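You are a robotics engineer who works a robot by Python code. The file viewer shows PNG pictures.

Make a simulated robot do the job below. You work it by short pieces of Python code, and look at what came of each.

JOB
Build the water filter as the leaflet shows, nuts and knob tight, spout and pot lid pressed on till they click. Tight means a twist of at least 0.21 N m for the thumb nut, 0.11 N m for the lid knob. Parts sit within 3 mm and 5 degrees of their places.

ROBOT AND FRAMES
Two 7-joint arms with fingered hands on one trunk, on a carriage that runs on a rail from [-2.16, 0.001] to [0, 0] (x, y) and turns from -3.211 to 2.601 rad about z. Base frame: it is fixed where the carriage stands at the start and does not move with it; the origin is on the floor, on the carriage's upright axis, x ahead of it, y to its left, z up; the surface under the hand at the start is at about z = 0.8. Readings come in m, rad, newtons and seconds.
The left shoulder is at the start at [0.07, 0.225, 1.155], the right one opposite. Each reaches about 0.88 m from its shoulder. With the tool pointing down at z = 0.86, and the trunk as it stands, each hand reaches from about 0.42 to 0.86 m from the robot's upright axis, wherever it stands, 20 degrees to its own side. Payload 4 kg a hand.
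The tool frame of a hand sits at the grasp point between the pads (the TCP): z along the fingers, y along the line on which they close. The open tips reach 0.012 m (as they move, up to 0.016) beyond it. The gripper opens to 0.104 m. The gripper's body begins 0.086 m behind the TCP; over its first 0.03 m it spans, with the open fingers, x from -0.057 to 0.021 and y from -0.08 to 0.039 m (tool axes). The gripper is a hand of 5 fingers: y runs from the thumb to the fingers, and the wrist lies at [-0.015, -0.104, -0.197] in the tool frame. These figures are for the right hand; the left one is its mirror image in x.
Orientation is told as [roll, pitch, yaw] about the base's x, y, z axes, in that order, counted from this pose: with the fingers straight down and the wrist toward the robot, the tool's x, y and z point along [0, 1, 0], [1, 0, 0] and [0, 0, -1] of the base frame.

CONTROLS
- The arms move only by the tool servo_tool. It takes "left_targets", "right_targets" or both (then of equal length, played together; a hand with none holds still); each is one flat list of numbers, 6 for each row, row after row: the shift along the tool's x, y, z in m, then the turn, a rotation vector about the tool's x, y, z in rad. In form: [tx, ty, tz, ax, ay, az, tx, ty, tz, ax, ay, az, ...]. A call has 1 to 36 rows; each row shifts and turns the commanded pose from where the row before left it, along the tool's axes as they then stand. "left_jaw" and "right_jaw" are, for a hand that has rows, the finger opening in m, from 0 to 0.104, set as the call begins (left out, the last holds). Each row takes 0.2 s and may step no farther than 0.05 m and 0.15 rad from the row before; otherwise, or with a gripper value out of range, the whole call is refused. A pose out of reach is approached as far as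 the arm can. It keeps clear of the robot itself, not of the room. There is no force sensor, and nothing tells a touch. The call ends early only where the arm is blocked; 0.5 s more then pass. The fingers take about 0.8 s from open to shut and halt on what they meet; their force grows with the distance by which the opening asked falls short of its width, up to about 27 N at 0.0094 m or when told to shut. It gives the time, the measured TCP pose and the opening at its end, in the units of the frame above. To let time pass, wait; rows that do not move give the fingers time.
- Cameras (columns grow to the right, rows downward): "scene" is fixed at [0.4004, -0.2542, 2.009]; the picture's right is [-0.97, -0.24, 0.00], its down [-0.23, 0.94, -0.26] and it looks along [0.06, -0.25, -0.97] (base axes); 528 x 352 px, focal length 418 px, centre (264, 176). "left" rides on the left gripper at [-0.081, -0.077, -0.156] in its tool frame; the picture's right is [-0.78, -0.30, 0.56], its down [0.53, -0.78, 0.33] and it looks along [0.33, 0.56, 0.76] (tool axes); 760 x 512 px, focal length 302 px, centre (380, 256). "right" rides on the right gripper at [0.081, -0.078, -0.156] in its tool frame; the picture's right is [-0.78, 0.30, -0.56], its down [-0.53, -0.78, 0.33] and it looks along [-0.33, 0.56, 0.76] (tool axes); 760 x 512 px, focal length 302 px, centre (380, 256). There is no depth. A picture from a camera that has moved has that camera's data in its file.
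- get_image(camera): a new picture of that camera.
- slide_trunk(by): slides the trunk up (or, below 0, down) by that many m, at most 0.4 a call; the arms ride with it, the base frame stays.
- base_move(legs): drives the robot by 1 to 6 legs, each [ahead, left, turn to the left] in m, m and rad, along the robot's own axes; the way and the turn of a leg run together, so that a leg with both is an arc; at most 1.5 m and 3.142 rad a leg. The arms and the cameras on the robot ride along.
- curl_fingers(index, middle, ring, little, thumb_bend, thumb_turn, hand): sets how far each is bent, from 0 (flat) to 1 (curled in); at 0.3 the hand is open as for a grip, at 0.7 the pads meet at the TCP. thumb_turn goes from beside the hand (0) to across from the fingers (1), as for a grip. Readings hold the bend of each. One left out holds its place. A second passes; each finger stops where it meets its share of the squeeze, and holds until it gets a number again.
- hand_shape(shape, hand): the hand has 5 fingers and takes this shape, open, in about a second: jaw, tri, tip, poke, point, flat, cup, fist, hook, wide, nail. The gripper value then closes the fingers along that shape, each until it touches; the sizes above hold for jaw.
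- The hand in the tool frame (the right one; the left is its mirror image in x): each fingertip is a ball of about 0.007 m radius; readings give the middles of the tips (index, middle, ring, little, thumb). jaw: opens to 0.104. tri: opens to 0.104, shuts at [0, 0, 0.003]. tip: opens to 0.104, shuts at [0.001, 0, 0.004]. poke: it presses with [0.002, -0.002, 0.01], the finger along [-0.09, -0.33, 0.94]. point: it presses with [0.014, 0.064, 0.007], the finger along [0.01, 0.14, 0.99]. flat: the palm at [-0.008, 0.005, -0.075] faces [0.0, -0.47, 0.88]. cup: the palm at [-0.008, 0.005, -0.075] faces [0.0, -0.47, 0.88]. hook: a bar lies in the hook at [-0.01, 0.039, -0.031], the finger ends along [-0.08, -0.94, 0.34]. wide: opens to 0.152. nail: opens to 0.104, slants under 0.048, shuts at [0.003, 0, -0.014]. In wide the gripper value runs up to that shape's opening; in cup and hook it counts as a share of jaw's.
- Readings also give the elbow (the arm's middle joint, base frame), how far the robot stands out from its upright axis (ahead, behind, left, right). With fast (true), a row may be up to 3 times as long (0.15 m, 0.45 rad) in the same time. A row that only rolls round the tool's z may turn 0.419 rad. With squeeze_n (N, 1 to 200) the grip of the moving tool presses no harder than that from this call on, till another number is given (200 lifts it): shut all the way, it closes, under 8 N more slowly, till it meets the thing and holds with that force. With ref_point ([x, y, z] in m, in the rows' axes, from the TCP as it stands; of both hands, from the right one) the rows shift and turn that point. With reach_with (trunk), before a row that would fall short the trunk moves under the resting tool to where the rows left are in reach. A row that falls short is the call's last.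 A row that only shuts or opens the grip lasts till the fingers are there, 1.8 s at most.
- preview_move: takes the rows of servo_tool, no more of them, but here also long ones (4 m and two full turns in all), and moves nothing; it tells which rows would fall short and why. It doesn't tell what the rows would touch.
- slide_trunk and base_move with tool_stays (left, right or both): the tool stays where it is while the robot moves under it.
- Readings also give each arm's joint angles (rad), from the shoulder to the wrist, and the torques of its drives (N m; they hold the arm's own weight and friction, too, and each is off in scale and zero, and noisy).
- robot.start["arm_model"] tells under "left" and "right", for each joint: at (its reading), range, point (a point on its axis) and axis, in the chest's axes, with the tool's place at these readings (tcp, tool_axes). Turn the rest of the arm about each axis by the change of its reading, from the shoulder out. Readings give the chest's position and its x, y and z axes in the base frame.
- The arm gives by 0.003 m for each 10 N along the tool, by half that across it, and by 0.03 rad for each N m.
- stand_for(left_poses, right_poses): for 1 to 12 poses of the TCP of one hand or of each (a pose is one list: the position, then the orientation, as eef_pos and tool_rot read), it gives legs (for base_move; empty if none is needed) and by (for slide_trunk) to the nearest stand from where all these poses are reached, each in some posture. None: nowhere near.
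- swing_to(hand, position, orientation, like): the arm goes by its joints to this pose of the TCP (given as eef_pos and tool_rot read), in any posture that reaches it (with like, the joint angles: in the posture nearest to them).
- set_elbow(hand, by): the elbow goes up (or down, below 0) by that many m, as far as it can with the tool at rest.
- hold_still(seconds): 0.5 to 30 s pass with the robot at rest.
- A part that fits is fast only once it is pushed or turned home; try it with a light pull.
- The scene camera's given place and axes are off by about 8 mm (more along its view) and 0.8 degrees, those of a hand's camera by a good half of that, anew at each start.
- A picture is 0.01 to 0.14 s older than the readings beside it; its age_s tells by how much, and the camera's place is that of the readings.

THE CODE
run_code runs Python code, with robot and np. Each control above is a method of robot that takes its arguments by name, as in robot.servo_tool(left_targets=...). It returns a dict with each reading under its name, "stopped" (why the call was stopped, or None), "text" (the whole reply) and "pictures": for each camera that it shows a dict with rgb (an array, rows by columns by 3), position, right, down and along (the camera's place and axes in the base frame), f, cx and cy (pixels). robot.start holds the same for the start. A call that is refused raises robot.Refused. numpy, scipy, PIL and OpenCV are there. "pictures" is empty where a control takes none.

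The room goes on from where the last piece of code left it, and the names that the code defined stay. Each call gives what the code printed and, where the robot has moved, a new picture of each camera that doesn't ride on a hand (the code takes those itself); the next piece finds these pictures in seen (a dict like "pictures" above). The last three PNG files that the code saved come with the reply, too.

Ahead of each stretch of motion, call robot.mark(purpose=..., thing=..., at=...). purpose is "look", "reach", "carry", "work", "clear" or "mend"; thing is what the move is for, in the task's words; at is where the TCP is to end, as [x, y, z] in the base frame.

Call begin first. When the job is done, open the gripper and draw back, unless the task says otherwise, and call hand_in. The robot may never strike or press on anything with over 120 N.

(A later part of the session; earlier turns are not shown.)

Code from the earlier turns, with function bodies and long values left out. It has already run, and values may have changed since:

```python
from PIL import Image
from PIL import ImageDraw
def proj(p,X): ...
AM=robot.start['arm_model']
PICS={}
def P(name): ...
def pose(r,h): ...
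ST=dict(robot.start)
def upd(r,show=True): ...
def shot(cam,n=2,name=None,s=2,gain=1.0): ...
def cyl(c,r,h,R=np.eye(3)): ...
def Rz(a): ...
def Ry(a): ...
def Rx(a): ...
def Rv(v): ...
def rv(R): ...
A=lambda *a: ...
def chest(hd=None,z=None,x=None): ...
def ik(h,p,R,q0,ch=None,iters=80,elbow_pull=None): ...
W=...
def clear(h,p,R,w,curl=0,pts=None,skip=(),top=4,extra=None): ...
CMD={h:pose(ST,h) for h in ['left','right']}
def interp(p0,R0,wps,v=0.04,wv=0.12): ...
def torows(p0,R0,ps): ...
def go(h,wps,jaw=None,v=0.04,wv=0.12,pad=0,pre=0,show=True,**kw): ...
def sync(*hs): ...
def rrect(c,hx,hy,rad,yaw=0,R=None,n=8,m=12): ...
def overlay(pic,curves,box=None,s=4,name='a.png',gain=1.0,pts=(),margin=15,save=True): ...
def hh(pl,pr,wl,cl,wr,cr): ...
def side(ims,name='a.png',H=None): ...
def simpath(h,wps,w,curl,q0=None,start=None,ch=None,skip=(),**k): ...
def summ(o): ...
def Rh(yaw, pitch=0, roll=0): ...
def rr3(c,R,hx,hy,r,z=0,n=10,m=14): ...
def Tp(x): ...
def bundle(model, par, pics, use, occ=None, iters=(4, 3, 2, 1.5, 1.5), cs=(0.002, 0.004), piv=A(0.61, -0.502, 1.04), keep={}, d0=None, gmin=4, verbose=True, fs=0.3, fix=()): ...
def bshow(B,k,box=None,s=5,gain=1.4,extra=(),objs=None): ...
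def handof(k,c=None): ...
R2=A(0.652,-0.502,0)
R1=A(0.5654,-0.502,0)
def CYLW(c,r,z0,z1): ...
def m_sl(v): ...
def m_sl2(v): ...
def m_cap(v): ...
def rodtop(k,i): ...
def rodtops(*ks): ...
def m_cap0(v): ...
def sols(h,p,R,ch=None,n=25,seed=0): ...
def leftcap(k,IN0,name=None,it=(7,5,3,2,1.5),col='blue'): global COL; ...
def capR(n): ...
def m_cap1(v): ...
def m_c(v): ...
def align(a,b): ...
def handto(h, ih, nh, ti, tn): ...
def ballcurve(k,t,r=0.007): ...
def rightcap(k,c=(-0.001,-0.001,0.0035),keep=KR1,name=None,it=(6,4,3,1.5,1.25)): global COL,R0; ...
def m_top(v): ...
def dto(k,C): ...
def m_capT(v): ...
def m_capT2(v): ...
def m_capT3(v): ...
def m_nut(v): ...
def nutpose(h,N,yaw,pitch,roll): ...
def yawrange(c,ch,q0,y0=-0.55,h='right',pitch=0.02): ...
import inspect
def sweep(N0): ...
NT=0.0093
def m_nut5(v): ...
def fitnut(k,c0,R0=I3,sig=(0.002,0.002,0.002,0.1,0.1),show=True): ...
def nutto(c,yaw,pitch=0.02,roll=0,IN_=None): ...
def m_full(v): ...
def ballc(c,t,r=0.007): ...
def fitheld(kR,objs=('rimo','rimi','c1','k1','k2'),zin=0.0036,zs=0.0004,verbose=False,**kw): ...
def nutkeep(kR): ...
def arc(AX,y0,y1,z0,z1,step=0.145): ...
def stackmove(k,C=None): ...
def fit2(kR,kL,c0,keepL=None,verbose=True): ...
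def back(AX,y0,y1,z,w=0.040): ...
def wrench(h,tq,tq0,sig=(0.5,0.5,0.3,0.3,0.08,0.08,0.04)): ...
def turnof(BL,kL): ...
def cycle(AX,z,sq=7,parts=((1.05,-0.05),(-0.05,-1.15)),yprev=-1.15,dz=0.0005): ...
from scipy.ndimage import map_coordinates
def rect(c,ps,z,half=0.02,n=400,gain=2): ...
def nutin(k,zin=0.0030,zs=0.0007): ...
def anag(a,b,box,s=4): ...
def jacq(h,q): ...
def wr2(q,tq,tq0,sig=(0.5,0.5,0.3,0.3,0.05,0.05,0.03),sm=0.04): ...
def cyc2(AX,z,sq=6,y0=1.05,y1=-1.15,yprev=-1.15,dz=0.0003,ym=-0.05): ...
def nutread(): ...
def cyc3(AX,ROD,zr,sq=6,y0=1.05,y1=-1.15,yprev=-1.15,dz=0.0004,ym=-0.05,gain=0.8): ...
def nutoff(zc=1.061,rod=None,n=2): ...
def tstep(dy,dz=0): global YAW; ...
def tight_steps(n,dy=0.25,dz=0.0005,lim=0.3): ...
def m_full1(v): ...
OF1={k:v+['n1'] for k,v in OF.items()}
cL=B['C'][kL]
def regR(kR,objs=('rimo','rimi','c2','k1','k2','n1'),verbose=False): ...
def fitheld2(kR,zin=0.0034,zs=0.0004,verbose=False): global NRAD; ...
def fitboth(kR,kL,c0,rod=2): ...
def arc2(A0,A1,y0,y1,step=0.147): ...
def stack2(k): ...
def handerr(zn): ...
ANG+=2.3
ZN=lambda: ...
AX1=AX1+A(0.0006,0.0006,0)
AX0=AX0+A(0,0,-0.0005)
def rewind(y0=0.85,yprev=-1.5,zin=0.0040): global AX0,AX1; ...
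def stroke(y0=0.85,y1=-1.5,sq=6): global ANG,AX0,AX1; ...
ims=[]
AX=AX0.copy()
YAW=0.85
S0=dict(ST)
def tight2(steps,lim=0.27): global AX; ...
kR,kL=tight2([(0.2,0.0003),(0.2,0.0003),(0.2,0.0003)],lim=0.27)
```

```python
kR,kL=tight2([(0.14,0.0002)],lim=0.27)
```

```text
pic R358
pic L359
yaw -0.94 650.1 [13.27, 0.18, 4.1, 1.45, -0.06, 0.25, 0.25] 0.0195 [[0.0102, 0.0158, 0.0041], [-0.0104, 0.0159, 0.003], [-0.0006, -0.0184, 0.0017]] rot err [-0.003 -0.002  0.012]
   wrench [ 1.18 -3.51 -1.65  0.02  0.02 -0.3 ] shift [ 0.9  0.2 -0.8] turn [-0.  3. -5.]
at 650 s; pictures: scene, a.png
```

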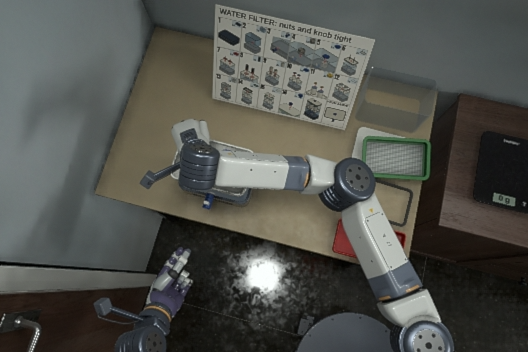

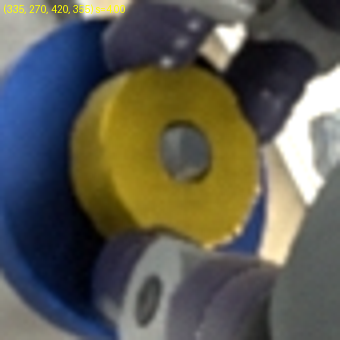

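```python
robot.mark(purpose='reach',thing='first thumb nut (check it is tight)',at=[0.565,-0.502,1.066])
p,R=CMD['right'];AXa=AX+(R1-R2)+A(0,0.0008,0);AXa[2]=AX0[2]
g=nutto(AXa,0.35)
wps=[(p+A(0,0,0.004),R),(p+A(0,0,0.026),Rh(-0.85,0.02),0.014),(A(0.61,-0.504,1.096),Rh(-0.3,0.02),0.02,0.14),(g[0]+A(0,0,0.024),Rh(0.28,0.02),0.02,0.14),g+(0.012,)]
W['nutB']=CYLW(R2,0.015,1.05,1.068)
o=simpath('right',wps,0.042,2);summ(o);print([t[5] for t in o])
go('right',wps,jaw=0.042,pre=2)
def m_full2(v):
    o=m_full1(v);o['n2']=cyl(R2+A(0,0,1.0607),0.015,NT);return o
OF2={k:v+['n2'] for k,v in OF1.items()};OF2['n2']=['rod2']
kR=shot('right',2)
B=bundle(m_full2,dict(kz=(1.0477,0.0001)),[kR],{kR:['rimo','rimi','c1','k1','k2','n1']},OF2,d0={kR:np.r_[0.002,0,0,0,0,0.015]})
hp,hR=handof(kR,B['C'][kR]);v=hR.T@(R1+A(0,0,1.0607)-hp);print(v*1000)
side([bshow(B,kR,box=(320,260,440,370),s=7,gain=2)],'a.png',700)
```

```text
n 14 min clear (4, 'thumb', 'nutB') maxerr 0.0 max dq 0.14 q4max 1.46 end q [ 1.43  1.4  -0.99  1.42  1.66 -1.36 -0.28] el [ 0.18 -0.55  1.13] min el z 1.133
[(4, 'thumb', 'nutB'), (8, 'thumb', 'nutB'), (16, 'thumb', 'nutB'), (16, 'index', 'nutB'), (16, 'index', 'nutB'), (15, 'index', 'rod2'), (18, 'index', 'nutB'), (16, 'thumb', 'rod1'), (14, 'thumb', 'rod1'), (16, 'thumb', 'rod1'), (17, 'thumb', 'nutA'), (19, 'thumb', 'nutA'), (10, 'thumb', 'nutA'), (6, 'thumb', 'nutA')]
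right t 654.5 pos [ 0.5655 -0.5011  1.0659] err mm [-0.2  1.3 -4.6] rot err [ 0.005 -0.004 -0.002] w 0.0422 
  q [1.374, 1.382, -0.925, 1.421, 1.649, -1.368, -0.274] el [0.1786, -0.5489, 1.1237] chest z 1.1307 
  tq [10.36, 4.02, 6.15, 1.71, 0.24, 0.95, 0.09]
pic R360
kz=1.0475±0.0001
{'R360': [-0.0, -0.2, -1.1, 0.1, 0.5, 14.8]} [('R360', 'rimo', 137, 0.25), ('R360', 'rimi', 160, 0.19), ('R360', 'c1', 23, 0.14), ('R360', 'k1', 90, 0.17), ('R360', 'k2', 36, 0.18), ('R360', 'n1', 93, 0.31)]
[ 0.0791 -0.5638  4.5966]
at 655 s; pictures: scene, a.png
```

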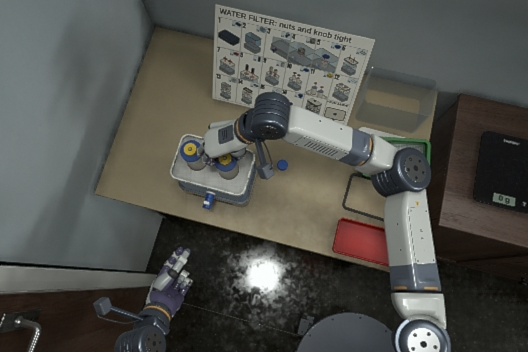

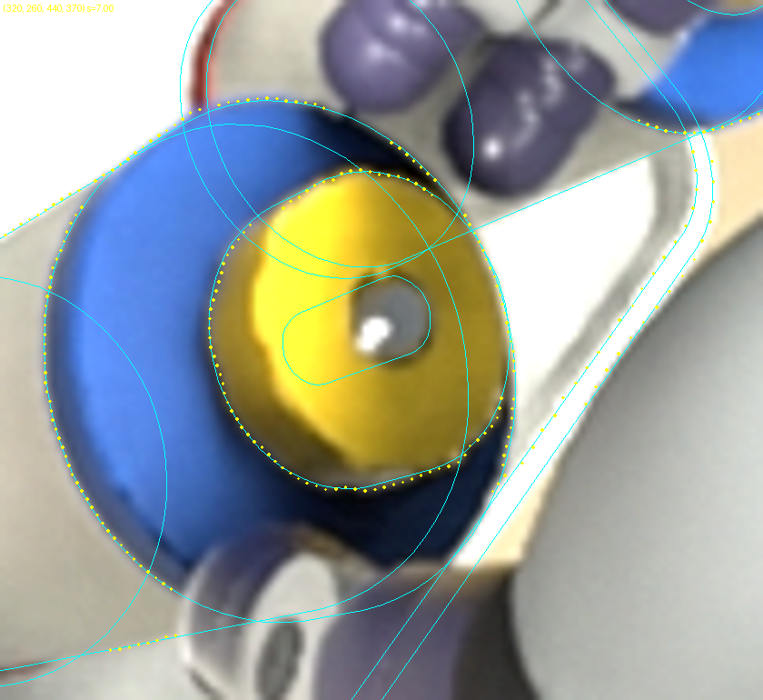

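```python
robot.mark(purpose='work',thing='first thumb nut (check it is tight)',at=[0.565,-0.502,1.066])
AX=AXa+hR@(v-A(0.0001,-0.0009,0.0042));YAW=0.35;AX1=AX0.copy()
go('right',[nutto(AX,YAW)],jaw=0.0,squeeze_n=26,pad=2,show=False)
S0=dict(ST);print(S0['right_joint torques'],S0['right_gripper_width'],np.array(S0['right_fingertips'])[[0,1,4]].tolist())
def stack2(k):
    B=bundle(m_full2,dict(kz=(1.0477,0.0001)),[k],{k:['rimo','rimi','c1','k2','c2','n2']},OF2,nomask=(k,),d0={k:dto(k,cL)},verbose=False)
    c=B['C'][k];M=np.c_[cL['right'],cL['down'],cL['along']]@np.c_[c['right'],c['down'],c['along']].T
    x=R1+A(0,0,1.06);s=np.array(cL['position'])+M@(x-np.array(c['position']))-x
    return s,rv(M)
kR,kL=tight2([(0.25,0.002),(0.2,0.0004),(0.15,0.0003)],lim=0.33)
```

```text
[10.43, 3.21, 6.45, 1.14, 0.07, 1.18, 0.04] 0.0211 [[0.0085, 0.017, 0.0046], [-0.0098, 0.0171, 0.002], [-0.0004, -0.0183, 0.0023]]
pic R361
pic L362
yaw 0.1 657.7 [8.67, 4.16, 5.32, 0.34, -0.35, 0.38, 0.07] 0.02 [[0.0091, 0.0154, 0.0022], [-0.0093, 0.0171, 0.0039], [-0.004, -0.0175, 0.0014]] rot err [ 0.006 -0.003  0.007]
   wrench [-2.13 -1.75 -2.95 -0.    0.   -0.18] shift [ 0.8 -0.4 -0.6] turn [ 1.  0. -4.]
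pic R363
pic L364
yaw -0.1 658.8 [9.19, 4.18, 5.51, -0.21, -0.52, 0.31, 0.14] 0.0182 [[0.0087, 0.0148, 0.0024], [-0.0075, 0.0166, 0.0039], [-0.0062, -0.0173, 0.0022]] rot err [ 0.001 -0.003  0.011]
   wrench [-2.1  -2.63 -2.49 -0.01  0.01 -0.32] shift [ 0.6 -0.4 -0.4] turn [ 0.  1. -4.]
pic R365
pic L366
yaw -0.25 659.7 [8.4, 3.87, 5.14, 0.84, -0.43, 0.29, 0.31] 0.0182 [[0.0086, 0.0154, 0.0038], [-0.0076, 0.0163, 0.0041], [-0.0047, -0.0175, 0.0024]] rot err [-0.003 -0.002  0.016]
   wrench [-1.43 -1.81 -3.39 -0.03  0.   -0.52] shift [ 1.  -0.3 -0.6] turn [ 0.  2. -5.]
at 660 s; pictures: scene, a.png
```

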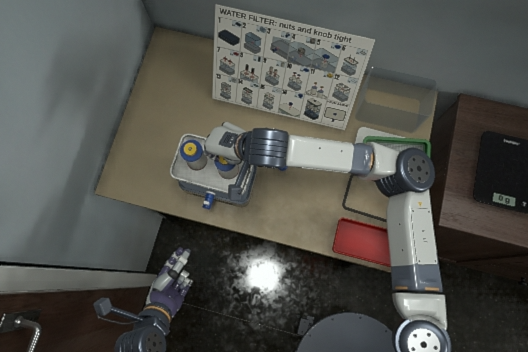

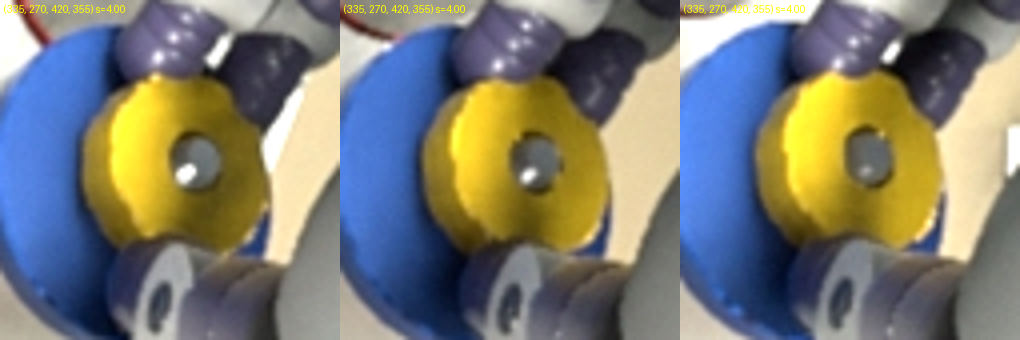

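```python
kS=shot('scene',8,'s.png',3)
```

```text
pic S367
at 660 s; pictures: s.png
```

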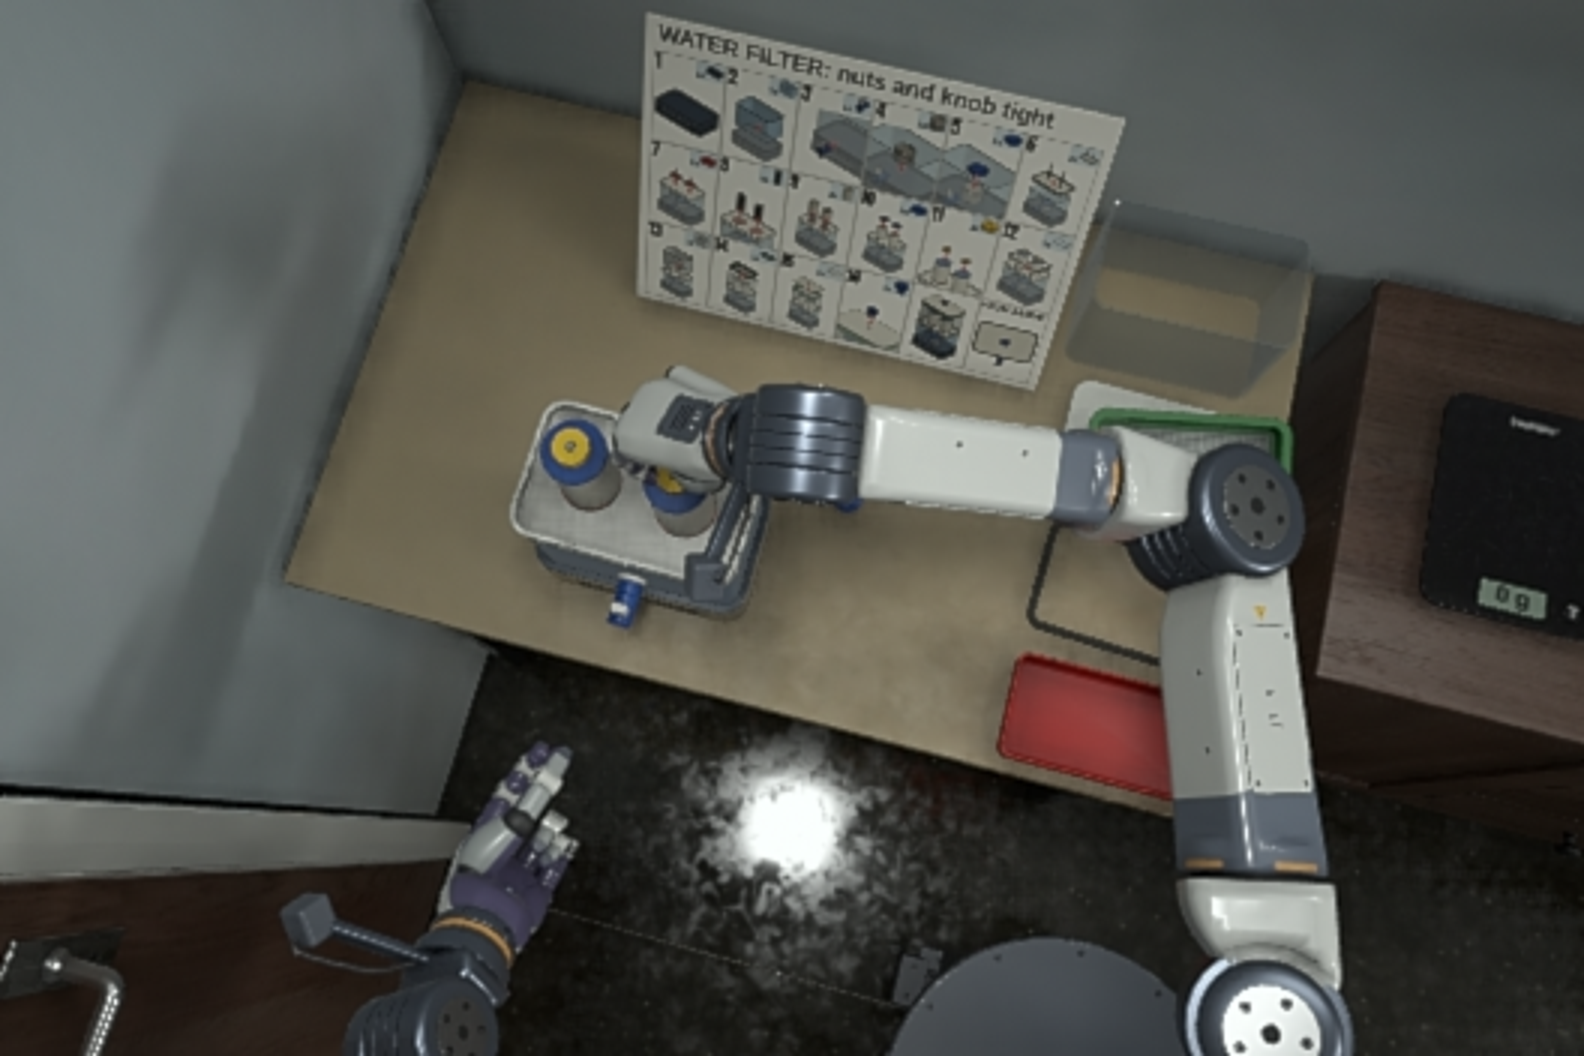

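```python
def RLp(yaw=0,pitch=0,roll=0):
    R=np.c_[A(-1,0,0),A(0,0,-1),A(0,-1,0)]
    return Rz(yaw)@Rx(pitch)@Ry(roll)@R
print(RLp(0,0.3).round(2))
qR=np.array(ST['right_joint angles']);qL=np.array(ST['left_joint angles'])
rg={h:np.array(AM[h]['range']) for h in('left','right')}
def tryp(h,p,R,q0,ch):
    q,ep,er,pts=ik(h,A(*p),R,q0,ch);m=np.minimum(q-rg[h][:,0],rg[h][:,1]-q).min()
    return f'q {q.round(2).tolist()} e {ep:.3f} {er:.2f} m {m:.2f} el {pts[3].round(2).tolist()}'
for hd in(-0.3,-0.45,-0.6,-0.75):
    ch=chest(hd,1.13);print('hd',hd)
    print(' R gasket start',tryp('right',(0.237,-0.55,0.795),Rh(-0.056),qR,ch))
    print(' R gasket end  ',tryp('right',(0.436,-0.385,0.795),Rh(0),qR,ch))
    print(' L pinch       ',tryp('left',(0.345,-0.34,0.803),RLp(),qL,ch))
    print(' L hover       ',tryp('left',(0.6087,-0.445,1.10),RLp(),qL,ch))
    print(' L place       ',tryp('left',(0.6087,-0.452,1.0),RLp(0,0.33),qL,ch))
    print(' R nudge       ',tryp('right',(0.52,-0.5,0.98),Rh(-0.3,0.4),qR,ch))
    print(' R utank       ',tryp('right',(0.166,-0.845,0.91),Rh(-1.57,0.0),qR,ch))
```

```text
[[-1.    0.    0.  ]
 [ 0.    0.3  -0.96]
 [ 0.   -0.96 -0.3 ]]
hd -0.3
 R gasket start q [0.92, 1.79, -1.49, 2.06, 1.29, -0.37, 0.17] e 0.000 0.00 m 0.45 el [-0.14, -0.54, 1.17]
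 R gasket end   q [0.96, 1.09, -1.27, 1.99, 0.8, -0.94, 0.74] e 0.000 0.00 m 0.52 el [0.06, -0.56, 1.03]
 L pinch        q [0.27, -0.01, -0.88, 1.77, 0.51, -1.07, 2.8] e 0.000 0.00 m 0.20 el [0.23, 0.14, 0.81]
 L hover        q [1.63, -0.17, -1.36, 0.62, 1.93, -0.93, 2.53] e 0.000 0.00 m 0.23 el [0.43, 0.02, 1.15]
 L place        q [1.62, -0.38, -1.46, 0.05, 1.9, -1.17, 2.35] e 0.090 0.12 m 0.02 el [0.39, -0.04, 1.15]
 R nudge        q [1.15, 1.16, -1.08, 1.91, 0.69, -0.95, 0.9] e 0.000 0.00 m 0.61 el [0.05, -0.57, 1.08]
 R utank        q [1.09, 1.68, -1.22, 1.42, 1.04, -1.15, 1.18] e 0.000 0.00 m 0.86 el [-0.11, -0.56, 1.14]
hd -0.45
 R gasket start q [0.9, 1.56, -1.34, 2.0, 1.27, -0.53, 0.15] e 0.000 0.00 m 0.51 el [-0.16, -0.55, 1.12]
 R gasket end   q [1.02, 0.86, -1.28, 1.87, 0.83, -0.99, 0.64] e 0.000 0.00 m 0.64 el [0.04, -0.54, 1.01]
 L pinch        q [0.16, 0.03, -0.72, 1.89, 0.45, -1.11, 2.78] e 0.000 0.00 m 0.22 el [0.22, 0.14, 0.8]
 L hover        q [1.63, 0.13, -1.43, 0.95, 1.86, -0.86, 2.74] e 0.000 0.00 m 0.27 el [0.48, 0.05, 1.15]
 L place        q [1.62, -0.07, -1.54, 0.64, 1.84, -1.08, 2.67] e 0.000 0.00 m 0.33 el [0.45, -0.01, 1.15]
 R nudge        q [1.21, 0.9, -1.11, 1.78, 0.68, -0.97, 0.81] e 0.000 0.00 m 0.73 el [0.05, -0.56, 1.06]
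 R utank        q [1.14, 1.41, -1.12, 1.35, 0.93, -1.27, 1.13] e 0.000 0.00 m 0.74 el [-0.12, -0.56, 1.11]
hd -0.6
 R gasket start q [0.93, 1.32, -1.26, 1.92, 1.26, -0.69, 0.1] e 0.000 0.00 m 0.60 el [-0.18, -0.54, 1.07]
 R gasket end   q [1.07, 0.64, -1.32, 1.74, 0.86, -1.01, 0.54] e 0.000 0.00 m 0.77 el [0.04, -0.52, 1.0]
 L pinch        q [0.06, 0.08, -0.59, 2.0, 0.41, -1.12, 2.8] e 0.000 0.00 m 0.21 el [0.23, 0.14, 0.79]
 L hover        q [1.64, 0.4, -1.46, 1.18, 1.78, -0.82, 2.89] e 0.000 0.00 m 0.11 el [0.52, 0.06, 1.16]
 L place        q [1.64, 0.23, -1.59, 0.96, 1.78, -1.03, 2.86] e 0.000 0.00 m 0.15 el [0.5, 0.01, 1.15]
 R nudge        q [1.26, 0.66, -1.15, 1.64, 0.69, -0.95, 0.74] e 0.000 0.00 m 0.87 el [0.05, -0.54, 1.05]
 R utank        q [1.21, 1.14, -1.1, 1.24, 0.83, -1.33, 1.08] e 0.000 0.00 m 0.68 el [-0.11, -0.56, 1.08]
hd -0.75
 R gasket start q [0.99, 1.07, -1.24, 1.81, 1.25, -0.81, 0.03] e 0.000 0.00 m 0.70 el [-0.18, -0.53, 1.04]
 R gasket end   q [1.11, 0.43, -1.35, 1.59, 0.89, -1.0, 0.44] e 0.000 0.00 m 0.83 el [0.03, -0.5, 0.99]
 L pinch        q [-0.05, 0.11, -0.43, 2.1, 0.39, -1.13, 2.79] e 0.000 0.00 m 0.21 el [0.23, 0.14, 0.79]
 L hover        q [1.75, 0.65, -1.64, 1.37, 1.83, -0.72, 2.98] e 0.000 0.00 m 0.02 el [0.54, 0.07, 1.18]
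 L place        q [1.65, 0.5, -1.62, 1.19, 1.73, -1.0, 2.98] e 0.000 0.00 m 0.02 el [0.53, 0.02, 1.15]
 R nudge        q [1.3, 0.43, -1.19, 1.48, 0.72, -0.91, 0.66] e 0.000 0.00 m 0.83 el [0.04, -0.51, 1.05]
 R utank        q [1.29, 0.87, -1.11, 1.09, 0.76, -1.33, 1.01] e 0.000 0.00 m 0.67 el [-0.1, -0.55, 1.07]
at 660 s; pictures: none, as the robot has not moved
```

```python
p,R=CMD['right']
robot.mark(purpose='clear',thing='first thumb nut',at=[0.535,-0.47,1.12])
wps=[(p+A(0,0,0.004),R),(p+A(0,0,0.03),Rh(-0.15,0.02),0.015),(A(0.535,-0.47,1.125),Rh(0.15,0.02),0.03)]
go('right',wps,jaw=0.044,pre=2)
print(clear('right',*pose(ST,'right'),0.104,0),hh(pose(ST,'left'),pose(ST,'right'),0.03,2,0.104,0))
robot.mark(purpose='reach',thing='gasket',at=[0.238,-0.555,0.795])
r=upd(robot.hand_shape(shape='nail',hand='right'),False)
pl0=pose(ST,'left')
r=upd(robot.base_move(legs=[[0,0,-0.552]],tool_stays='left'),False);print(r['stopped'],ST['robot x, y, heading'])
print((pose(ST,'left')[0]-pl0[0])*1000,ST['left_joint angles'],pose(ST,'right'),ST['right_joint angles'])
sync()
kR=shot('right',3,'r.png',2);kL=shot('left',4,'l.png',2)
```

```text
right t 662.6 pos [ 0.5332 -0.4704  1.1215] err mm [-1.8 -0.4 -3.5] rot err [-0.003 -0.005  0.005] w 0.0446 
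  q [1.452, 1.414, -0.862, 1.632, 1.517, -1.494, 0.089] el [0.1659, -0.5508, 1.1376] chest z 1.1327 
  tq [9.04, 2.7, 6.16, 0.7, 0.05, 0.9, 0.04]
[(52, 'middle', 'nutA'), (53, 'ring', 'nutA'), (56, 'ring', 'rod1'), (57, 'middle', 'rod1')] [(176, 'thumb', 'index'), (190, 'index', 'index'), (193, 'thumb', 'middle'), (196, 'middle', 'index')]
None [-0.001, 0.0022, -0.503]
[0.  1.  1.4] [1.536, 0.738, -1.396, 1.578, 1.758, -0.932, 2.416] (array([ 0.2074, -0.6808,  1.1223]), array([[ 0.3895,  0.9208,  0.02  ],
       [ 0.921 , -0.3893, -0.0117],
       [-0.003 ,  0.023 , -0.9997]])) [1.478, 1.415, -0.89, 1.628, 1.52, -1.494, 0.091]
pic R368
pic L369
at 668 s; pictures: scene, r.png, l.png
```

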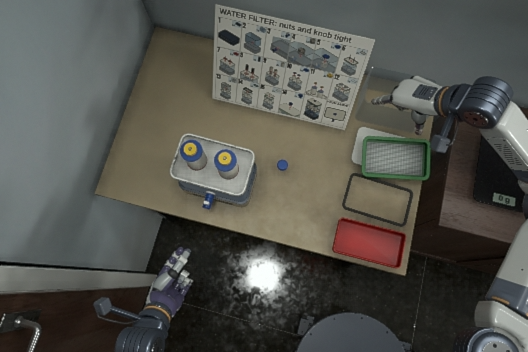

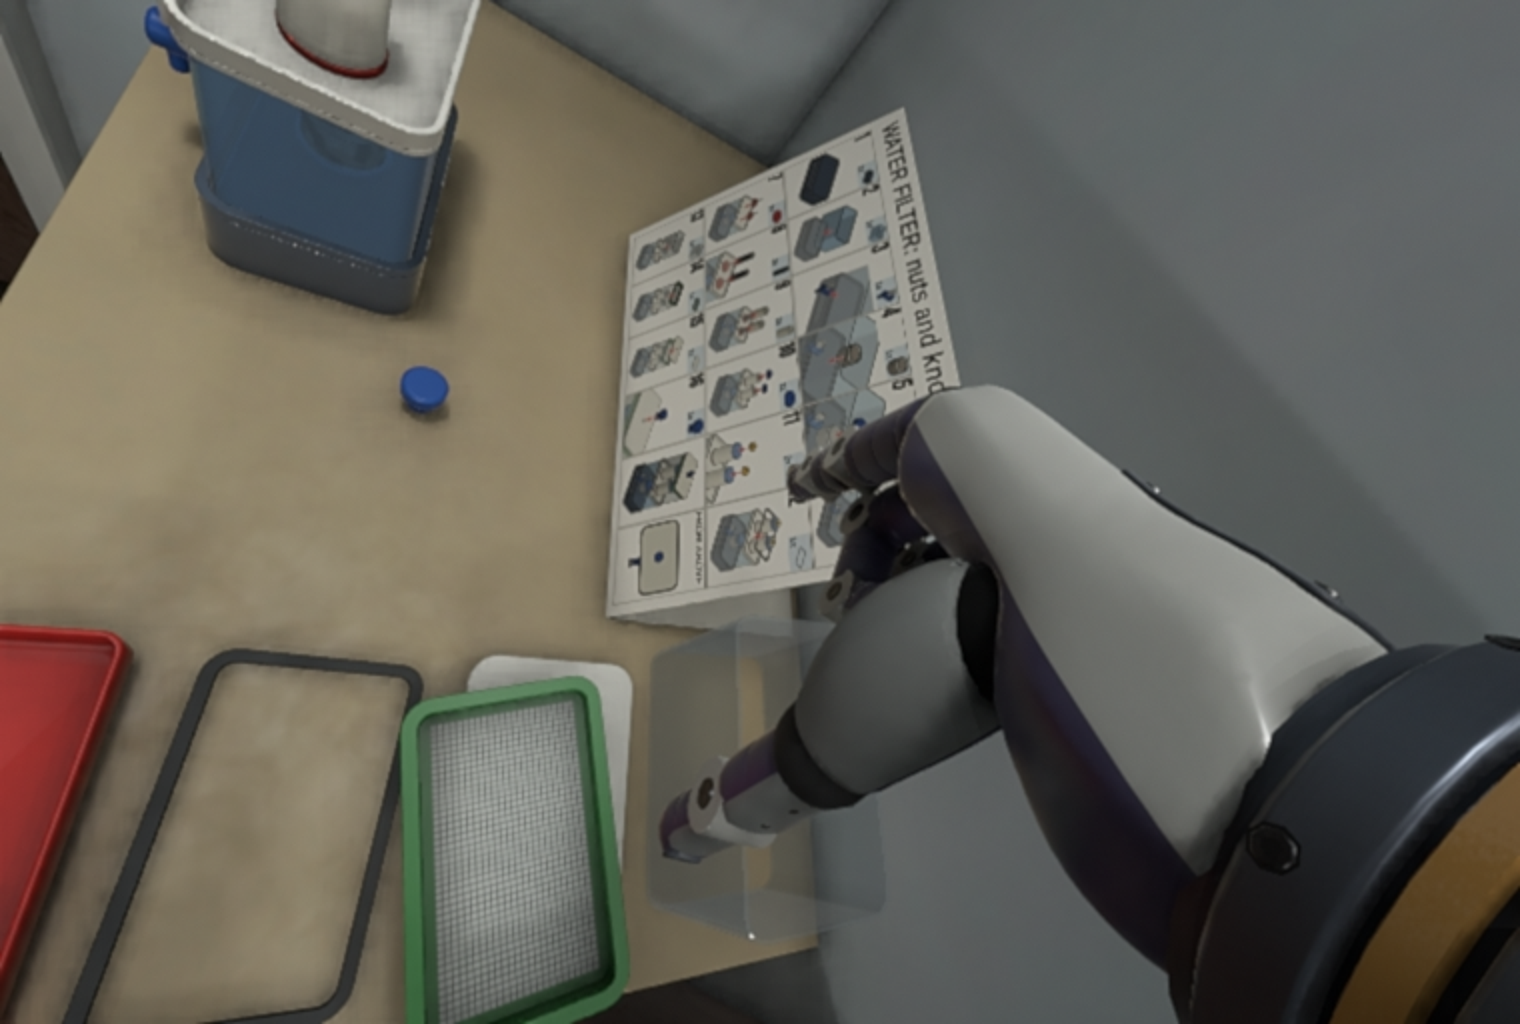

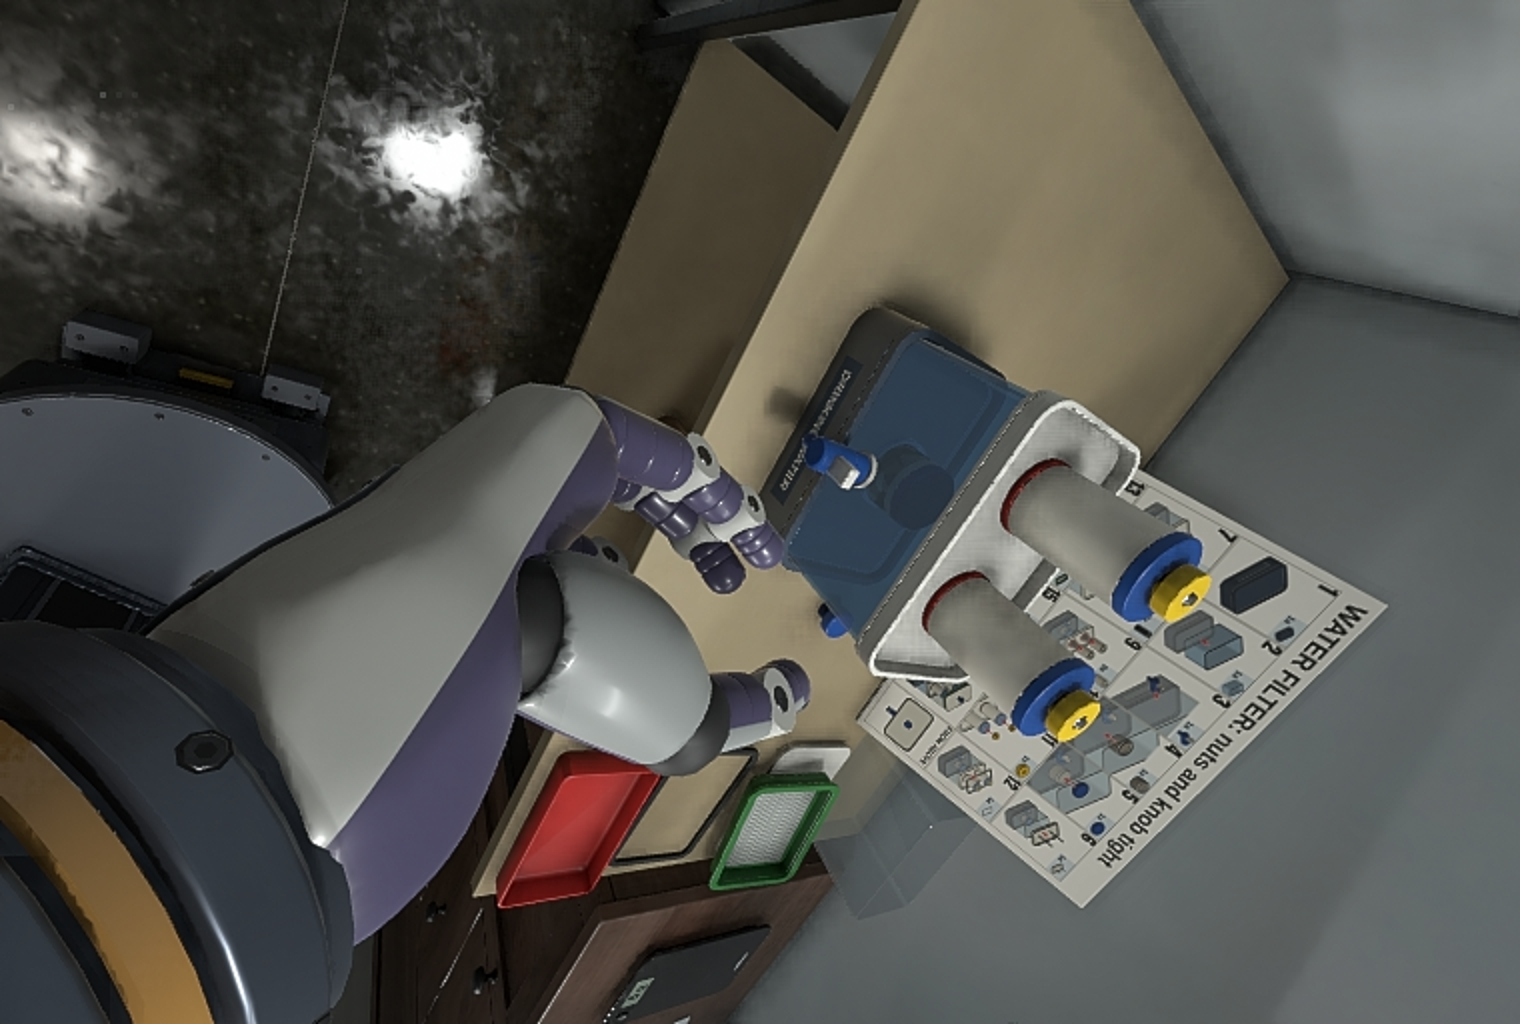

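```python
LR=np.array([[-1.,-0.0056,0.0022],[-0.0047,0.4995,-0.8663],[0.0038,-0.8663,-0.4995]]);LC=A(0.4904,-0.8206,0.9365)
def leafrect(k,u0,u1,v0,v1,res=0.00025,gain=1.3):
    c=P(k);U,V=np.meshgrid(np.arange(u0,u1,res),np.arange(v0,v1,res));pts=LC+U.reshape(-1,1)*LR[:,0]+V.reshape(-1,1)*LR[:,1]
    uv=proj(c,pts);im=np.stack([map_coordinates(c['rgb'][...,i].astype(float),[uv[:,1]-0.5,uv[:,0]-0.5],order=3) for i in range(3)],-1).reshape(*U.shape,3)
    return Image.fromarray(np.clip(im*gain,0,255).astype(np.uint8))
best=[]
x=LC+0.17*LR[:,0]+0.02*LR[:,1]
for k,v in PICS.items():
    if v['cam']=='scene':continue
    c=P(k);d=x-np.array(c['position']);z=d@np.array(c['along'])
    if z<0.03:continue
    uv=proj(c,np.array([x,x+0.01*LR[:,0],x+0.01*LR[:,1]]))
    if 30<uv[0,0]<730 and 30<uv[0,1]<480 and not(uv[0,0]>400 and uv[0,1]>190 and v['cam']=='right') and not(uv[0,0]<360 and uv[0,1]>190 and v['cam']=='left'):
        a,b=uv[1]-uv[0],uv[2]-uv[0];best.append((abs(a[0]*b[1]-a[1]*b[0]),k))
best.sort(reverse=True);print(best[:8])
side([leafrect(k,0.06,0.212,-0.04,0.15) for _,k in best[:3]],'a.png',760)
G0=A(0.1448,-0.5598,0.8035)
def gascurves(c,R,hx=0.0955,hy=0.0578,b=0.008,r=0.0165):return [rr3(c,R,hx,hy,r,c[2]*0,m=3) ,rr3(c,R,hx-b,hy-b,r-b,0,m=3)]
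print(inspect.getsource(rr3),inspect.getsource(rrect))
```

```text
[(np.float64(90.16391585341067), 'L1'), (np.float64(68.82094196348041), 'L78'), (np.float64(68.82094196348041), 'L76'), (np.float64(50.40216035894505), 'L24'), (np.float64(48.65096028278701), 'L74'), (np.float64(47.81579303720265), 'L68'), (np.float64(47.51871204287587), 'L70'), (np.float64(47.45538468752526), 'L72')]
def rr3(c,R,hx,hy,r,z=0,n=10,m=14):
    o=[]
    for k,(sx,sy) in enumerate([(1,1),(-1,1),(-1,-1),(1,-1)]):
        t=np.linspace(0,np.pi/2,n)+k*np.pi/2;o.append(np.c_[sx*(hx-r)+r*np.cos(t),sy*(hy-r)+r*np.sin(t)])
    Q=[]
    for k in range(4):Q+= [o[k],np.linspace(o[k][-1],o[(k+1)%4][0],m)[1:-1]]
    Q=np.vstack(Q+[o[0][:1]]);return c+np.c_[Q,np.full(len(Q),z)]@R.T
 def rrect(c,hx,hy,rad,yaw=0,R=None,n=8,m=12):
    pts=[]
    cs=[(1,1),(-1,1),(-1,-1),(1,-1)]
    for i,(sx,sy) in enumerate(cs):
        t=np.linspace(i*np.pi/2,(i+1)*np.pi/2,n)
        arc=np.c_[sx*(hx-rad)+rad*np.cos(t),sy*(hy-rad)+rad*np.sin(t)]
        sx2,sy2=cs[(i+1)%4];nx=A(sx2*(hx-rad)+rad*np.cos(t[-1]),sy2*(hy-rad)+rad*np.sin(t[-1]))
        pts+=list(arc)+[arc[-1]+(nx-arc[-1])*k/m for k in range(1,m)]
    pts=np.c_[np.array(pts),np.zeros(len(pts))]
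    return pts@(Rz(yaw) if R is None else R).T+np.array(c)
at 668 s; pictures: a.png
```

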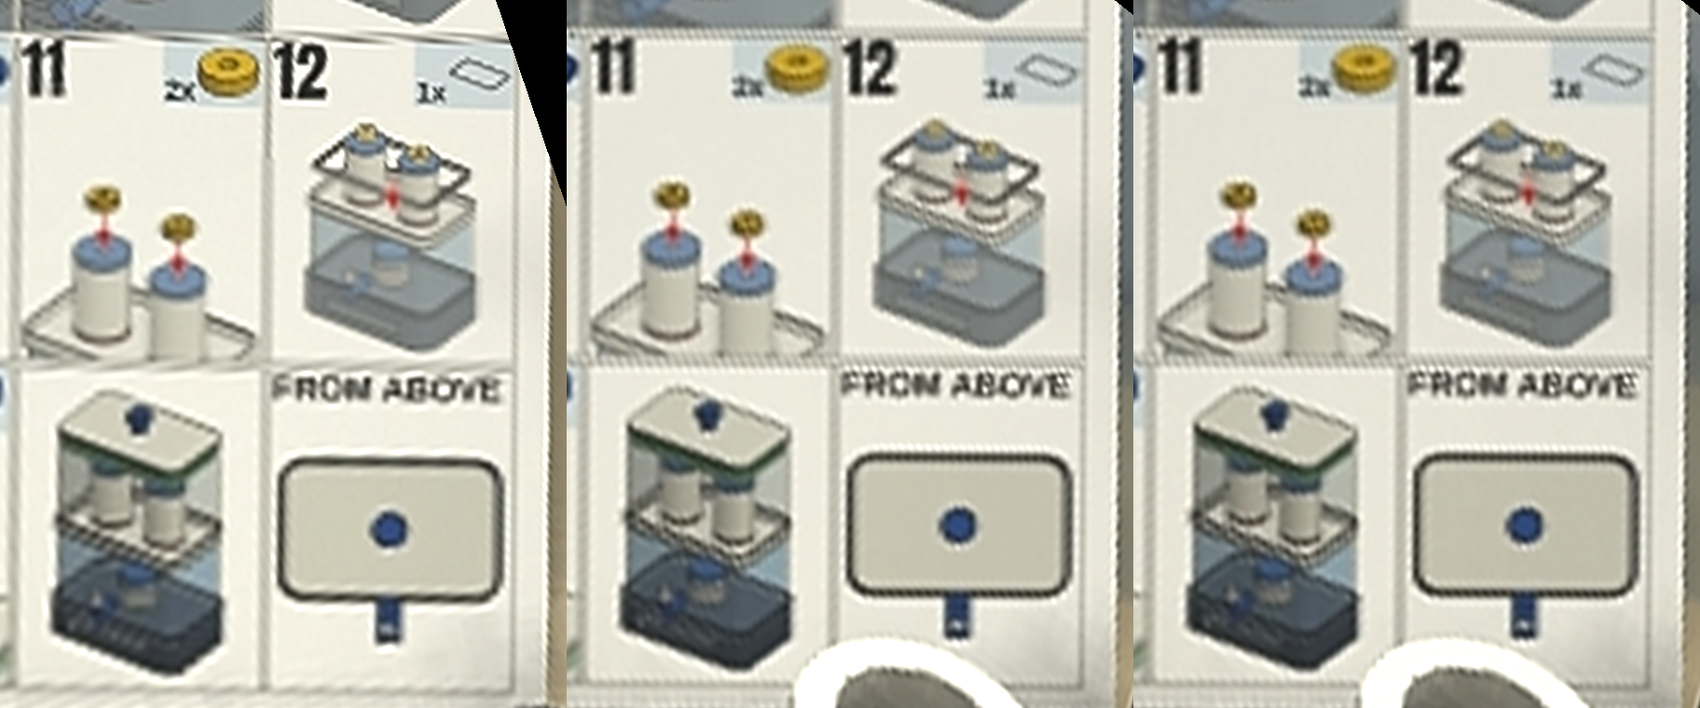

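```python
GG=dict(hx=0.0955,hy=0.0578,b=0.008,t=0.003,r=0.017)
def gpose(v):return A(v['x'],v['y'],v['z']),Rz(v['w'])@Rv(A(v.get('a',0),v.get('bb',0),0))
def gloops(v):
    g=dict(GG);g.update({k:v[k] for k in GG if k in v});c,R=gpose(v)
    f=lambda i,z:rr3(c,R,g['hx']-i*g['b'],g['hy']-i*g['b'],g['r']-i*g['b'],z*g['t']/2,n=6,m=40)[:-1]
    return [f(0,1),f(0,-1),f(1,1),f(1,-1)]
def samp(img,uv):return map_coordinates(img,[uv[...,1]-0.5,uv[...,0]-0.5],order=1,mode='nearest')
from scipy.optimize import least_squares
from scipy.ndimage import gaussian_filter
def gfit(par,cams,iters=(6,3,2,1.5),keep={},gmin=5,verbose=True,occ={}):
    names=list(par);x0=np.array([par[n][0] for n in names],float);sg=np.array([par[n][1] for n in names]);x=x0.copy()
    V=lambda x:dict(zip(names,x))
    for rng in iters:
        L=gloops(V(x));obs=[]
        for k,c in cams.items():
            img=gaussian_filter(c['rgb'].astype(float).mean(-1),0.5);UV=[proj(c,l) for l in L];cen=UV[0].mean(0)
            for io in(0,1):
                t,b=UV[2*io],UV[2*io+1];tg=np.roll(t,-1,0)-np.roll(t,1,0);nr=np.c_[tg[:,1],-tg[:,0]];nr/=np.linalg.norm(nr,axis=1)[:,None]+1e-9
                if ((t-cen)*nr).sum(1).mean()<0:nr=-nr
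                if io:nr=-nr      # normal points away from the material
                top=((t-b)*nr).sum(1)>0;li=np.where(top,2*io,2*io+1);uv=np.where(top[:,None],t,b)
                s=np.arange(-rng-0.5,rng+0.51,0.125);pr=samp(img,uv[:,None]+s[None,:,None]*nr[:,None]);g=pr[:,8:]-pr[:,:-8];sm=s[4:-4];j=g.argmax(1)
                ok=(g.max(1)>gmin)&(j>0)&(j<len(sm)-1)&(uv[:,0]>4)&(uv[:,0]<img.shape[1]-4)&(uv[:,1]>4)&(uv[:,1]<img.shape[0]-4)
                dark=samp(img,uv+(sm[j][:,None]-1.3)*nr);ok&=dark<np.percentile(dark[ok],50)*1.6+6 if ok.sum()>5 else ok
                if k in keep:ok&=keep[k](uv,nr)
                idx=np.where(ok)[0];obs.append((k,li[idx],idx,uv[idx]+sm[j[idx]][:,None]*nr[idx],nr[idx]))
        def f(d):
            L=np.array(gloops(V(x0+d*sg)));return np.concatenate([((proj(cams[k],L[li,idx])-e)*nr).sum(1)/0.5 for k,li,idx,e,nr in obs if len(idx)]+[d])
        s=least_squares(f,(x-x0)/sg,loss='soft_l1',diff_step=1e-3,max_nfev=20);x=x0+s.x*sg
    sd=np.sqrt(np.diag(np.linalg.pinv(s.jac.T@s.jac)))*sg
    if verbose:print('  '.join(f'{n}={a:.4f}±{b:.4f}' for n,a,b in zip(names,x,sd)),'n',[len(o[2]) for o in obs],'res',round(np.median(np.abs(s.fun))*0.5,2))
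    return dict(v=V(x),obs=obs,cams=cams)
def gshow(F,k,box=None,s=3,gain=1.3,extra=()):
    c=F['cams'][k];L=gloops(F['v'])
    if box is None:
        uv=proj(c,L[0]);box=(max(0,int(uv[:,0].min())-12),max(0,int(uv[:,1].min())-12),min(c['rgb'].shape[1],int(uv[:,0].max())+12),min(c['rgb'].shape[0],int(uv[:,1].max())+12));s=min(10,950/max(box[2]-box[0],box[3]-box[1]))
    im=overlay(c,list(extra),box=box,s=s,gain=gain,save=False);d=ImageDraw.Draw(im)
    for l,col in((L[0],'cyan'),(L[2],'cyan')):
        q=(proj(c,l)-box[:2])*s;d.line([tuple(t) for t in np.vstack([q,q[:1]])],fill=col,width=1)
    for kk,li,idx,e,nr in F['obs']:
        if kk==k:
            for u,v in (e-box[:2])*s:d.ellipse([u-1.3,v-1.3,u+1.3,v+1.3],fill='yellow')
    return im
F=gfit(dict(x=(0.1448,0.004),y=(-0.5598,0.004),z=(0.8025,0.0005),w=(-0.056,0.03),hx=(0.0955,0.001),hy=(0.0578,0.001),b=(0.008,0.001),t=(0.003,0.001),r=(0.017,0.003)),{kR:P(kR)})
side([gshow(F,kR)],'a.png',900)
GP0=A(0.0915,0.028,0)
def ghand(c,yaw,z=0.795):
    p=A(c[0],c[1],0)+Rz(yaw)@GP0;p[2]=z;return p,Rh(yaw)
g0=A(F['v']['x'],F['v']['y']);w0=F['v']['w']
pG,RG=ghand(g0,w0);print(pG,clear('right',pG,RG,0.02,4,None,('table',)))
path=[(g0,w0),(g0+A(0.05,0.005),w0+0.02),(A(0.26,-0.548),0.04),(A(0.315,-0.535),0.13),(A(0.347,-0.50),0.13),(A(0.352,-0.45),0.05),(A(0.352,-0.397),0.0)]
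for (a,wa),(b,wb) in zip(path[:-1],path[1:]):
    for t in(0.5,1):
        c=a+(b-a)*t;w=wa+(wb-wa)*t;o=rr3(A(c[0],c[1],0.804),Rz(w),0.0955,0.0578,0.017)
        print(c.round(3),round(w,2),{n:round(1000*W[n](o).min()) for n in('tray','knob','lid','base')},clear('right',*ghand(c,w,0.796),0.008,4,None,('table',),1))
```

```text
x=0.1482±0.0001  y=-0.5604±0.0000  z=0.8025±0.0005  w=-0.0575±0.0009  hx=0.0951±0.0001  hy=0.0576±0.0001  b=0.0081±0.0002  t=0.0036±0.0012  r=0.0164±0.0004 n [120, 144] res 0.23
[ 0.2411 -0.5377  0.795 ] [(25, 'little', 'strainer'), (44, 'ring', 'strainer'), (44, 'palm', 'strainer'), (48, 'thumb', 'tray')]
[ 0.173 -0.558] -0.05 {'tray': 18, 'knob': 155, 'lid': 29, 'base': 235} [(44, 'little', 'strainer')]
[ 0.198 -0.555] -0.04 {'tray': 17, 'knob': 130, 'lid': 33, 'base': 210} [(44, 'thumb', 'tray')]
[ 0.229 -0.552] 0.0 {'tray': 16, 'knob': 98, 'lid': 36, 'base': 181} [(52, 'thumb', 'tray')]
[ 0.26  -0.548] 0.04 {'tray': 13, 'knob': 65, 'lid': 38, 'base': 150} [(53, 'ring', 'knob')]
[ 0.288 -0.542] 0.08 {'tray': 9, 'knob': 37, 'lid': 41, 'base': 121} [(37, 'little', 'knob')]
[ 0.315 -0.535] 0.13 {'tray': 8, 'knob': 12, 'lid': 46, 'base': 92} [(29, 'little', 'knob')]
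[ 0.331 -0.518] 0.13 {'tray': -4, 'knob': 12, 'lid': 67, 'base': 74} [(42, 'index', 'base')]
[ 0.347 -0.5  ] 0.13 {'tray': 4, 'knob': 23, 'lid': 89, 'base': 58} [(27, 'index', 'base')]
[ 0.35  -0.475] 0.09 {'tray': 8, 'knob': 45, 'lid': 115, 'base': 57} [(28, 'index', 'base')]
[ 0.352 -0.45 ] 0.05 {'tray': 12, 'knob': 66, 'lid': 142, 'base': 56} [(29, 'ring', 'base')]
[ 0.352 -0.424] 0.03 {'tray': 13, 'knob': 91, 'lid': 170, 'base': 57} [(39, 'ring', 'base')]
[ 0.352 -0.397] 0.0 {'tray': 13, 'knob': 115, 'lid': 197, 'base': 61} [(54, 'little', 'base')]
at 668 s; pictures: a.png
```

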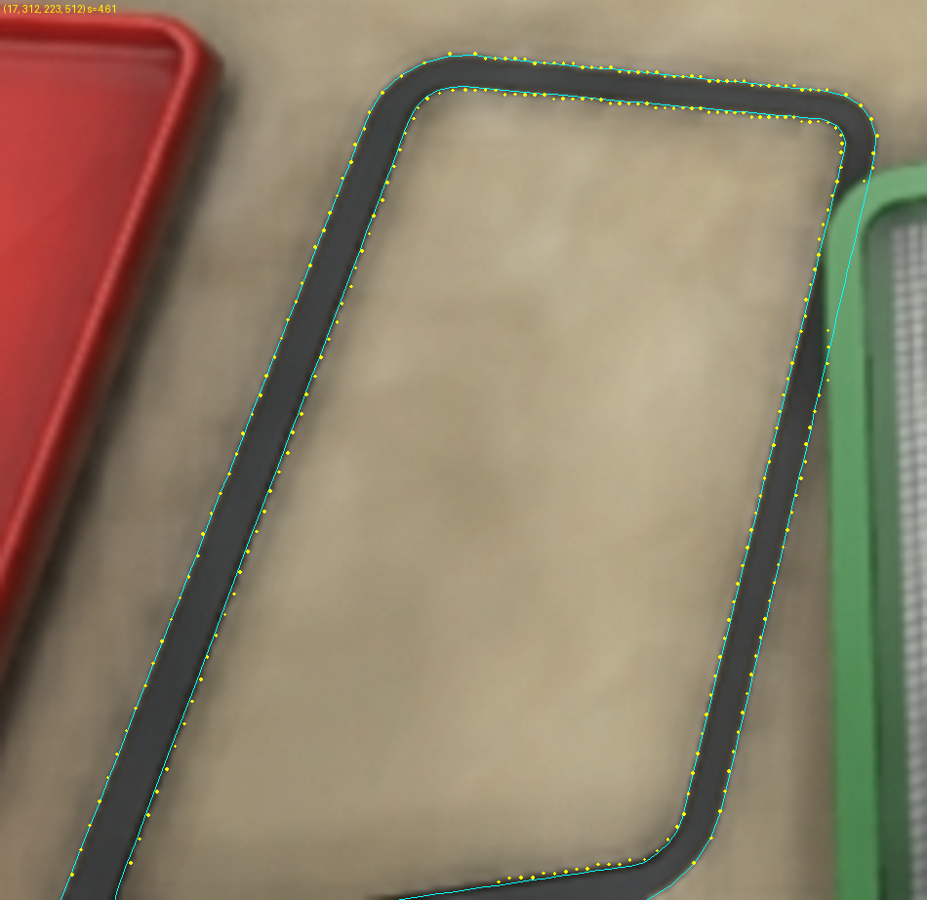

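```python
GG.update(hx=0.0951,hy=0.0576,b=0.0081,t=0.0035,r=0.0164)
g0=A(0.147,-0.560)
path=[(g0,w0),(A(0.20,-0.560),-0.02),(A(0.25,-0.558),0.09),(A(0.29,-0.548),0.24),(A(0.325,-0.527),0.36),(A(0.352,-0.497),0.33),(A(0.364,-0.46),0.17),(A(0.366,-0.425),0.05),(A(0.366,-0.397),0.0)]
for (a,wa),(b,wb) in zip(path[:-1],path[1:]):
    for t in(0.5,1):
        c=a+(b-a)*t;w=wa+(wb-wa)*t;o=rr3(A(c[0],c[1],0.804),Rz(w),0.0955,0.0578,0.017)
        print(c.round(3),round(w,2),{n:round(1000*W[n](o).min()) for n in('tray','knob','lid','base')},clear('right',*ghand(c,w,0.796),0.008,4,None,('table',),1))
pG,RG=ghand(g0,w0)
wr=[(A(0.235,-0.58,1.0),Rh(-0.2)),(pG+A(0,0,0.08),RG),(pG+A(0,0,0.028),RG,0.025)]
o=simpath('right',wr,0.02,4,skip=('table',));summ(o)
PLpre=(A(0.366,-0.25,0.815),RLp(0,0))
wl=[(A(0.50,-0.25,0.95),Rv(0.5*rv(RLp()@CMD['left'][1].T))@CMD['left'][1]),PLpre]
ol=simpath('left',wl,0.03,2);summ(ol)
ps=interp(*CMD['left'],wl+[(A(0.366,-0.345,0.803),RLp())])
print(robot.preview_move(left_targets=torows(*CMD['left'],ps))['text'][:600])
```

```text
[ 0.174 -0.56 ] -0.04 {'tray': 21, 'knob': 154, 'lid': 28, 'base': 235} [(44, 'little', 'strainer')]
[ 0.2  -0.56] -0.02 {'tray': 23, 'knob': 127, 'lid': 29, 'base': 209} [(47, 'thumb', 'tray')]
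[ 0.225 -0.559] 0.04 {'tray': 23, 'knob': 101, 'lid': 26, 'base': 185} [(53, 'thumb', 'tray')]
[ 0.25  -0.558] 0.09 {'tray': 23, 'knob': 74, 'lid': 24, 'base': 160} [(60, 'ring', 'knob')]
[ 0.27  -0.553] 0.16 {'tray': 21, 'knob': 51, 'lid': 24, 'base': 138} [(50, 'little', 'knob')]
[ 0.29  -0.548] 0.24 {'tray': 21, 'knob': 32, 'lid': 24, 'base': 115} [(42, 'little', 'knob')]
[ 0.308 -0.538] 0.3 {'tray': 18, 'knob': 22, 'lid': 33, 'base': 94} [(46, 'little', 'knob')]
[ 0.325 -0.527] 0.36 {'tray': 18, 'knob': 22, 'lid': 47, 'base': 75} [(57, 'little', 'knob')]
[ 0.338 -0.512] 0.34 {'tray': 6, 'knob': 30, 'lid': 67, 'base': 62} [(47, 'ring', 'base')]
[ 0.352 -0.497] 0.33 {'tray': 5, 'knob': 38, 'lid': 87, 'base': 49} [(33, 'ring', 'base')]
[ 0.358 -0.479] 0.25 {'tray': 12, 'knob': 50, 'lid': 108, 'base': 44} [(25, 'ring', 'base')]
[ 0.364 -0.46 ] 0.17 {'tray': 20, 'knob': 63, 'lid': 131, 'base': 40} [(21, 'ring', 'base')]
[ 0.365 -0.442] 0.11 {'tray': 23, 'knob': 77, 'lid': 150, 'base': 41} [(24, 'ring', 'base')]
[ 0.366 -0.425] 0.05 {'tray': 26, 'knob': 91, 'lid': 170, 'base': 42} [(29, 'ring', 'base')]
[ 0.366 -0.411] 0.03 {'tray': 27, 'knob': 103, 'lid': 185, 'base': 44} [(36, 'little', 'base')]
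[ 0.366 -0.397] 0.0 {'tray': 27, 'knob': 115, 'lid': 200, 'base': 47} [(43, 'little', 'base')]
n 12 min clear (30, 'little', 'strainer') maxerr 0.0 max dq 0.1 q4max 2.08 end q [ 0.97  1.48 -1.3   2.03  1.25 -0.66  0.19] el [-0.17 -0.55  1.11] min el z 1.11
n 9 min clear (103, 'index', 'table') maxerr 0.0002 max dq 0.45 q4max 2.13 end q [ 0.07  0.33 -0.6   2.13  0.62 -1.09  2.82] el [0.25 0.23 0.81] min el z 0.81
every row is in reach
left fingertips at the last pose, as now bent (base frame): [[0.375, -0.35, 0.78], [0.357, -0.35, 0.78], [0.341, -0.291, 0.809], [0.33, -0.284, 0.81], [0.366, -0.349, 0.825]]
at 668 s; pictures: scene
```

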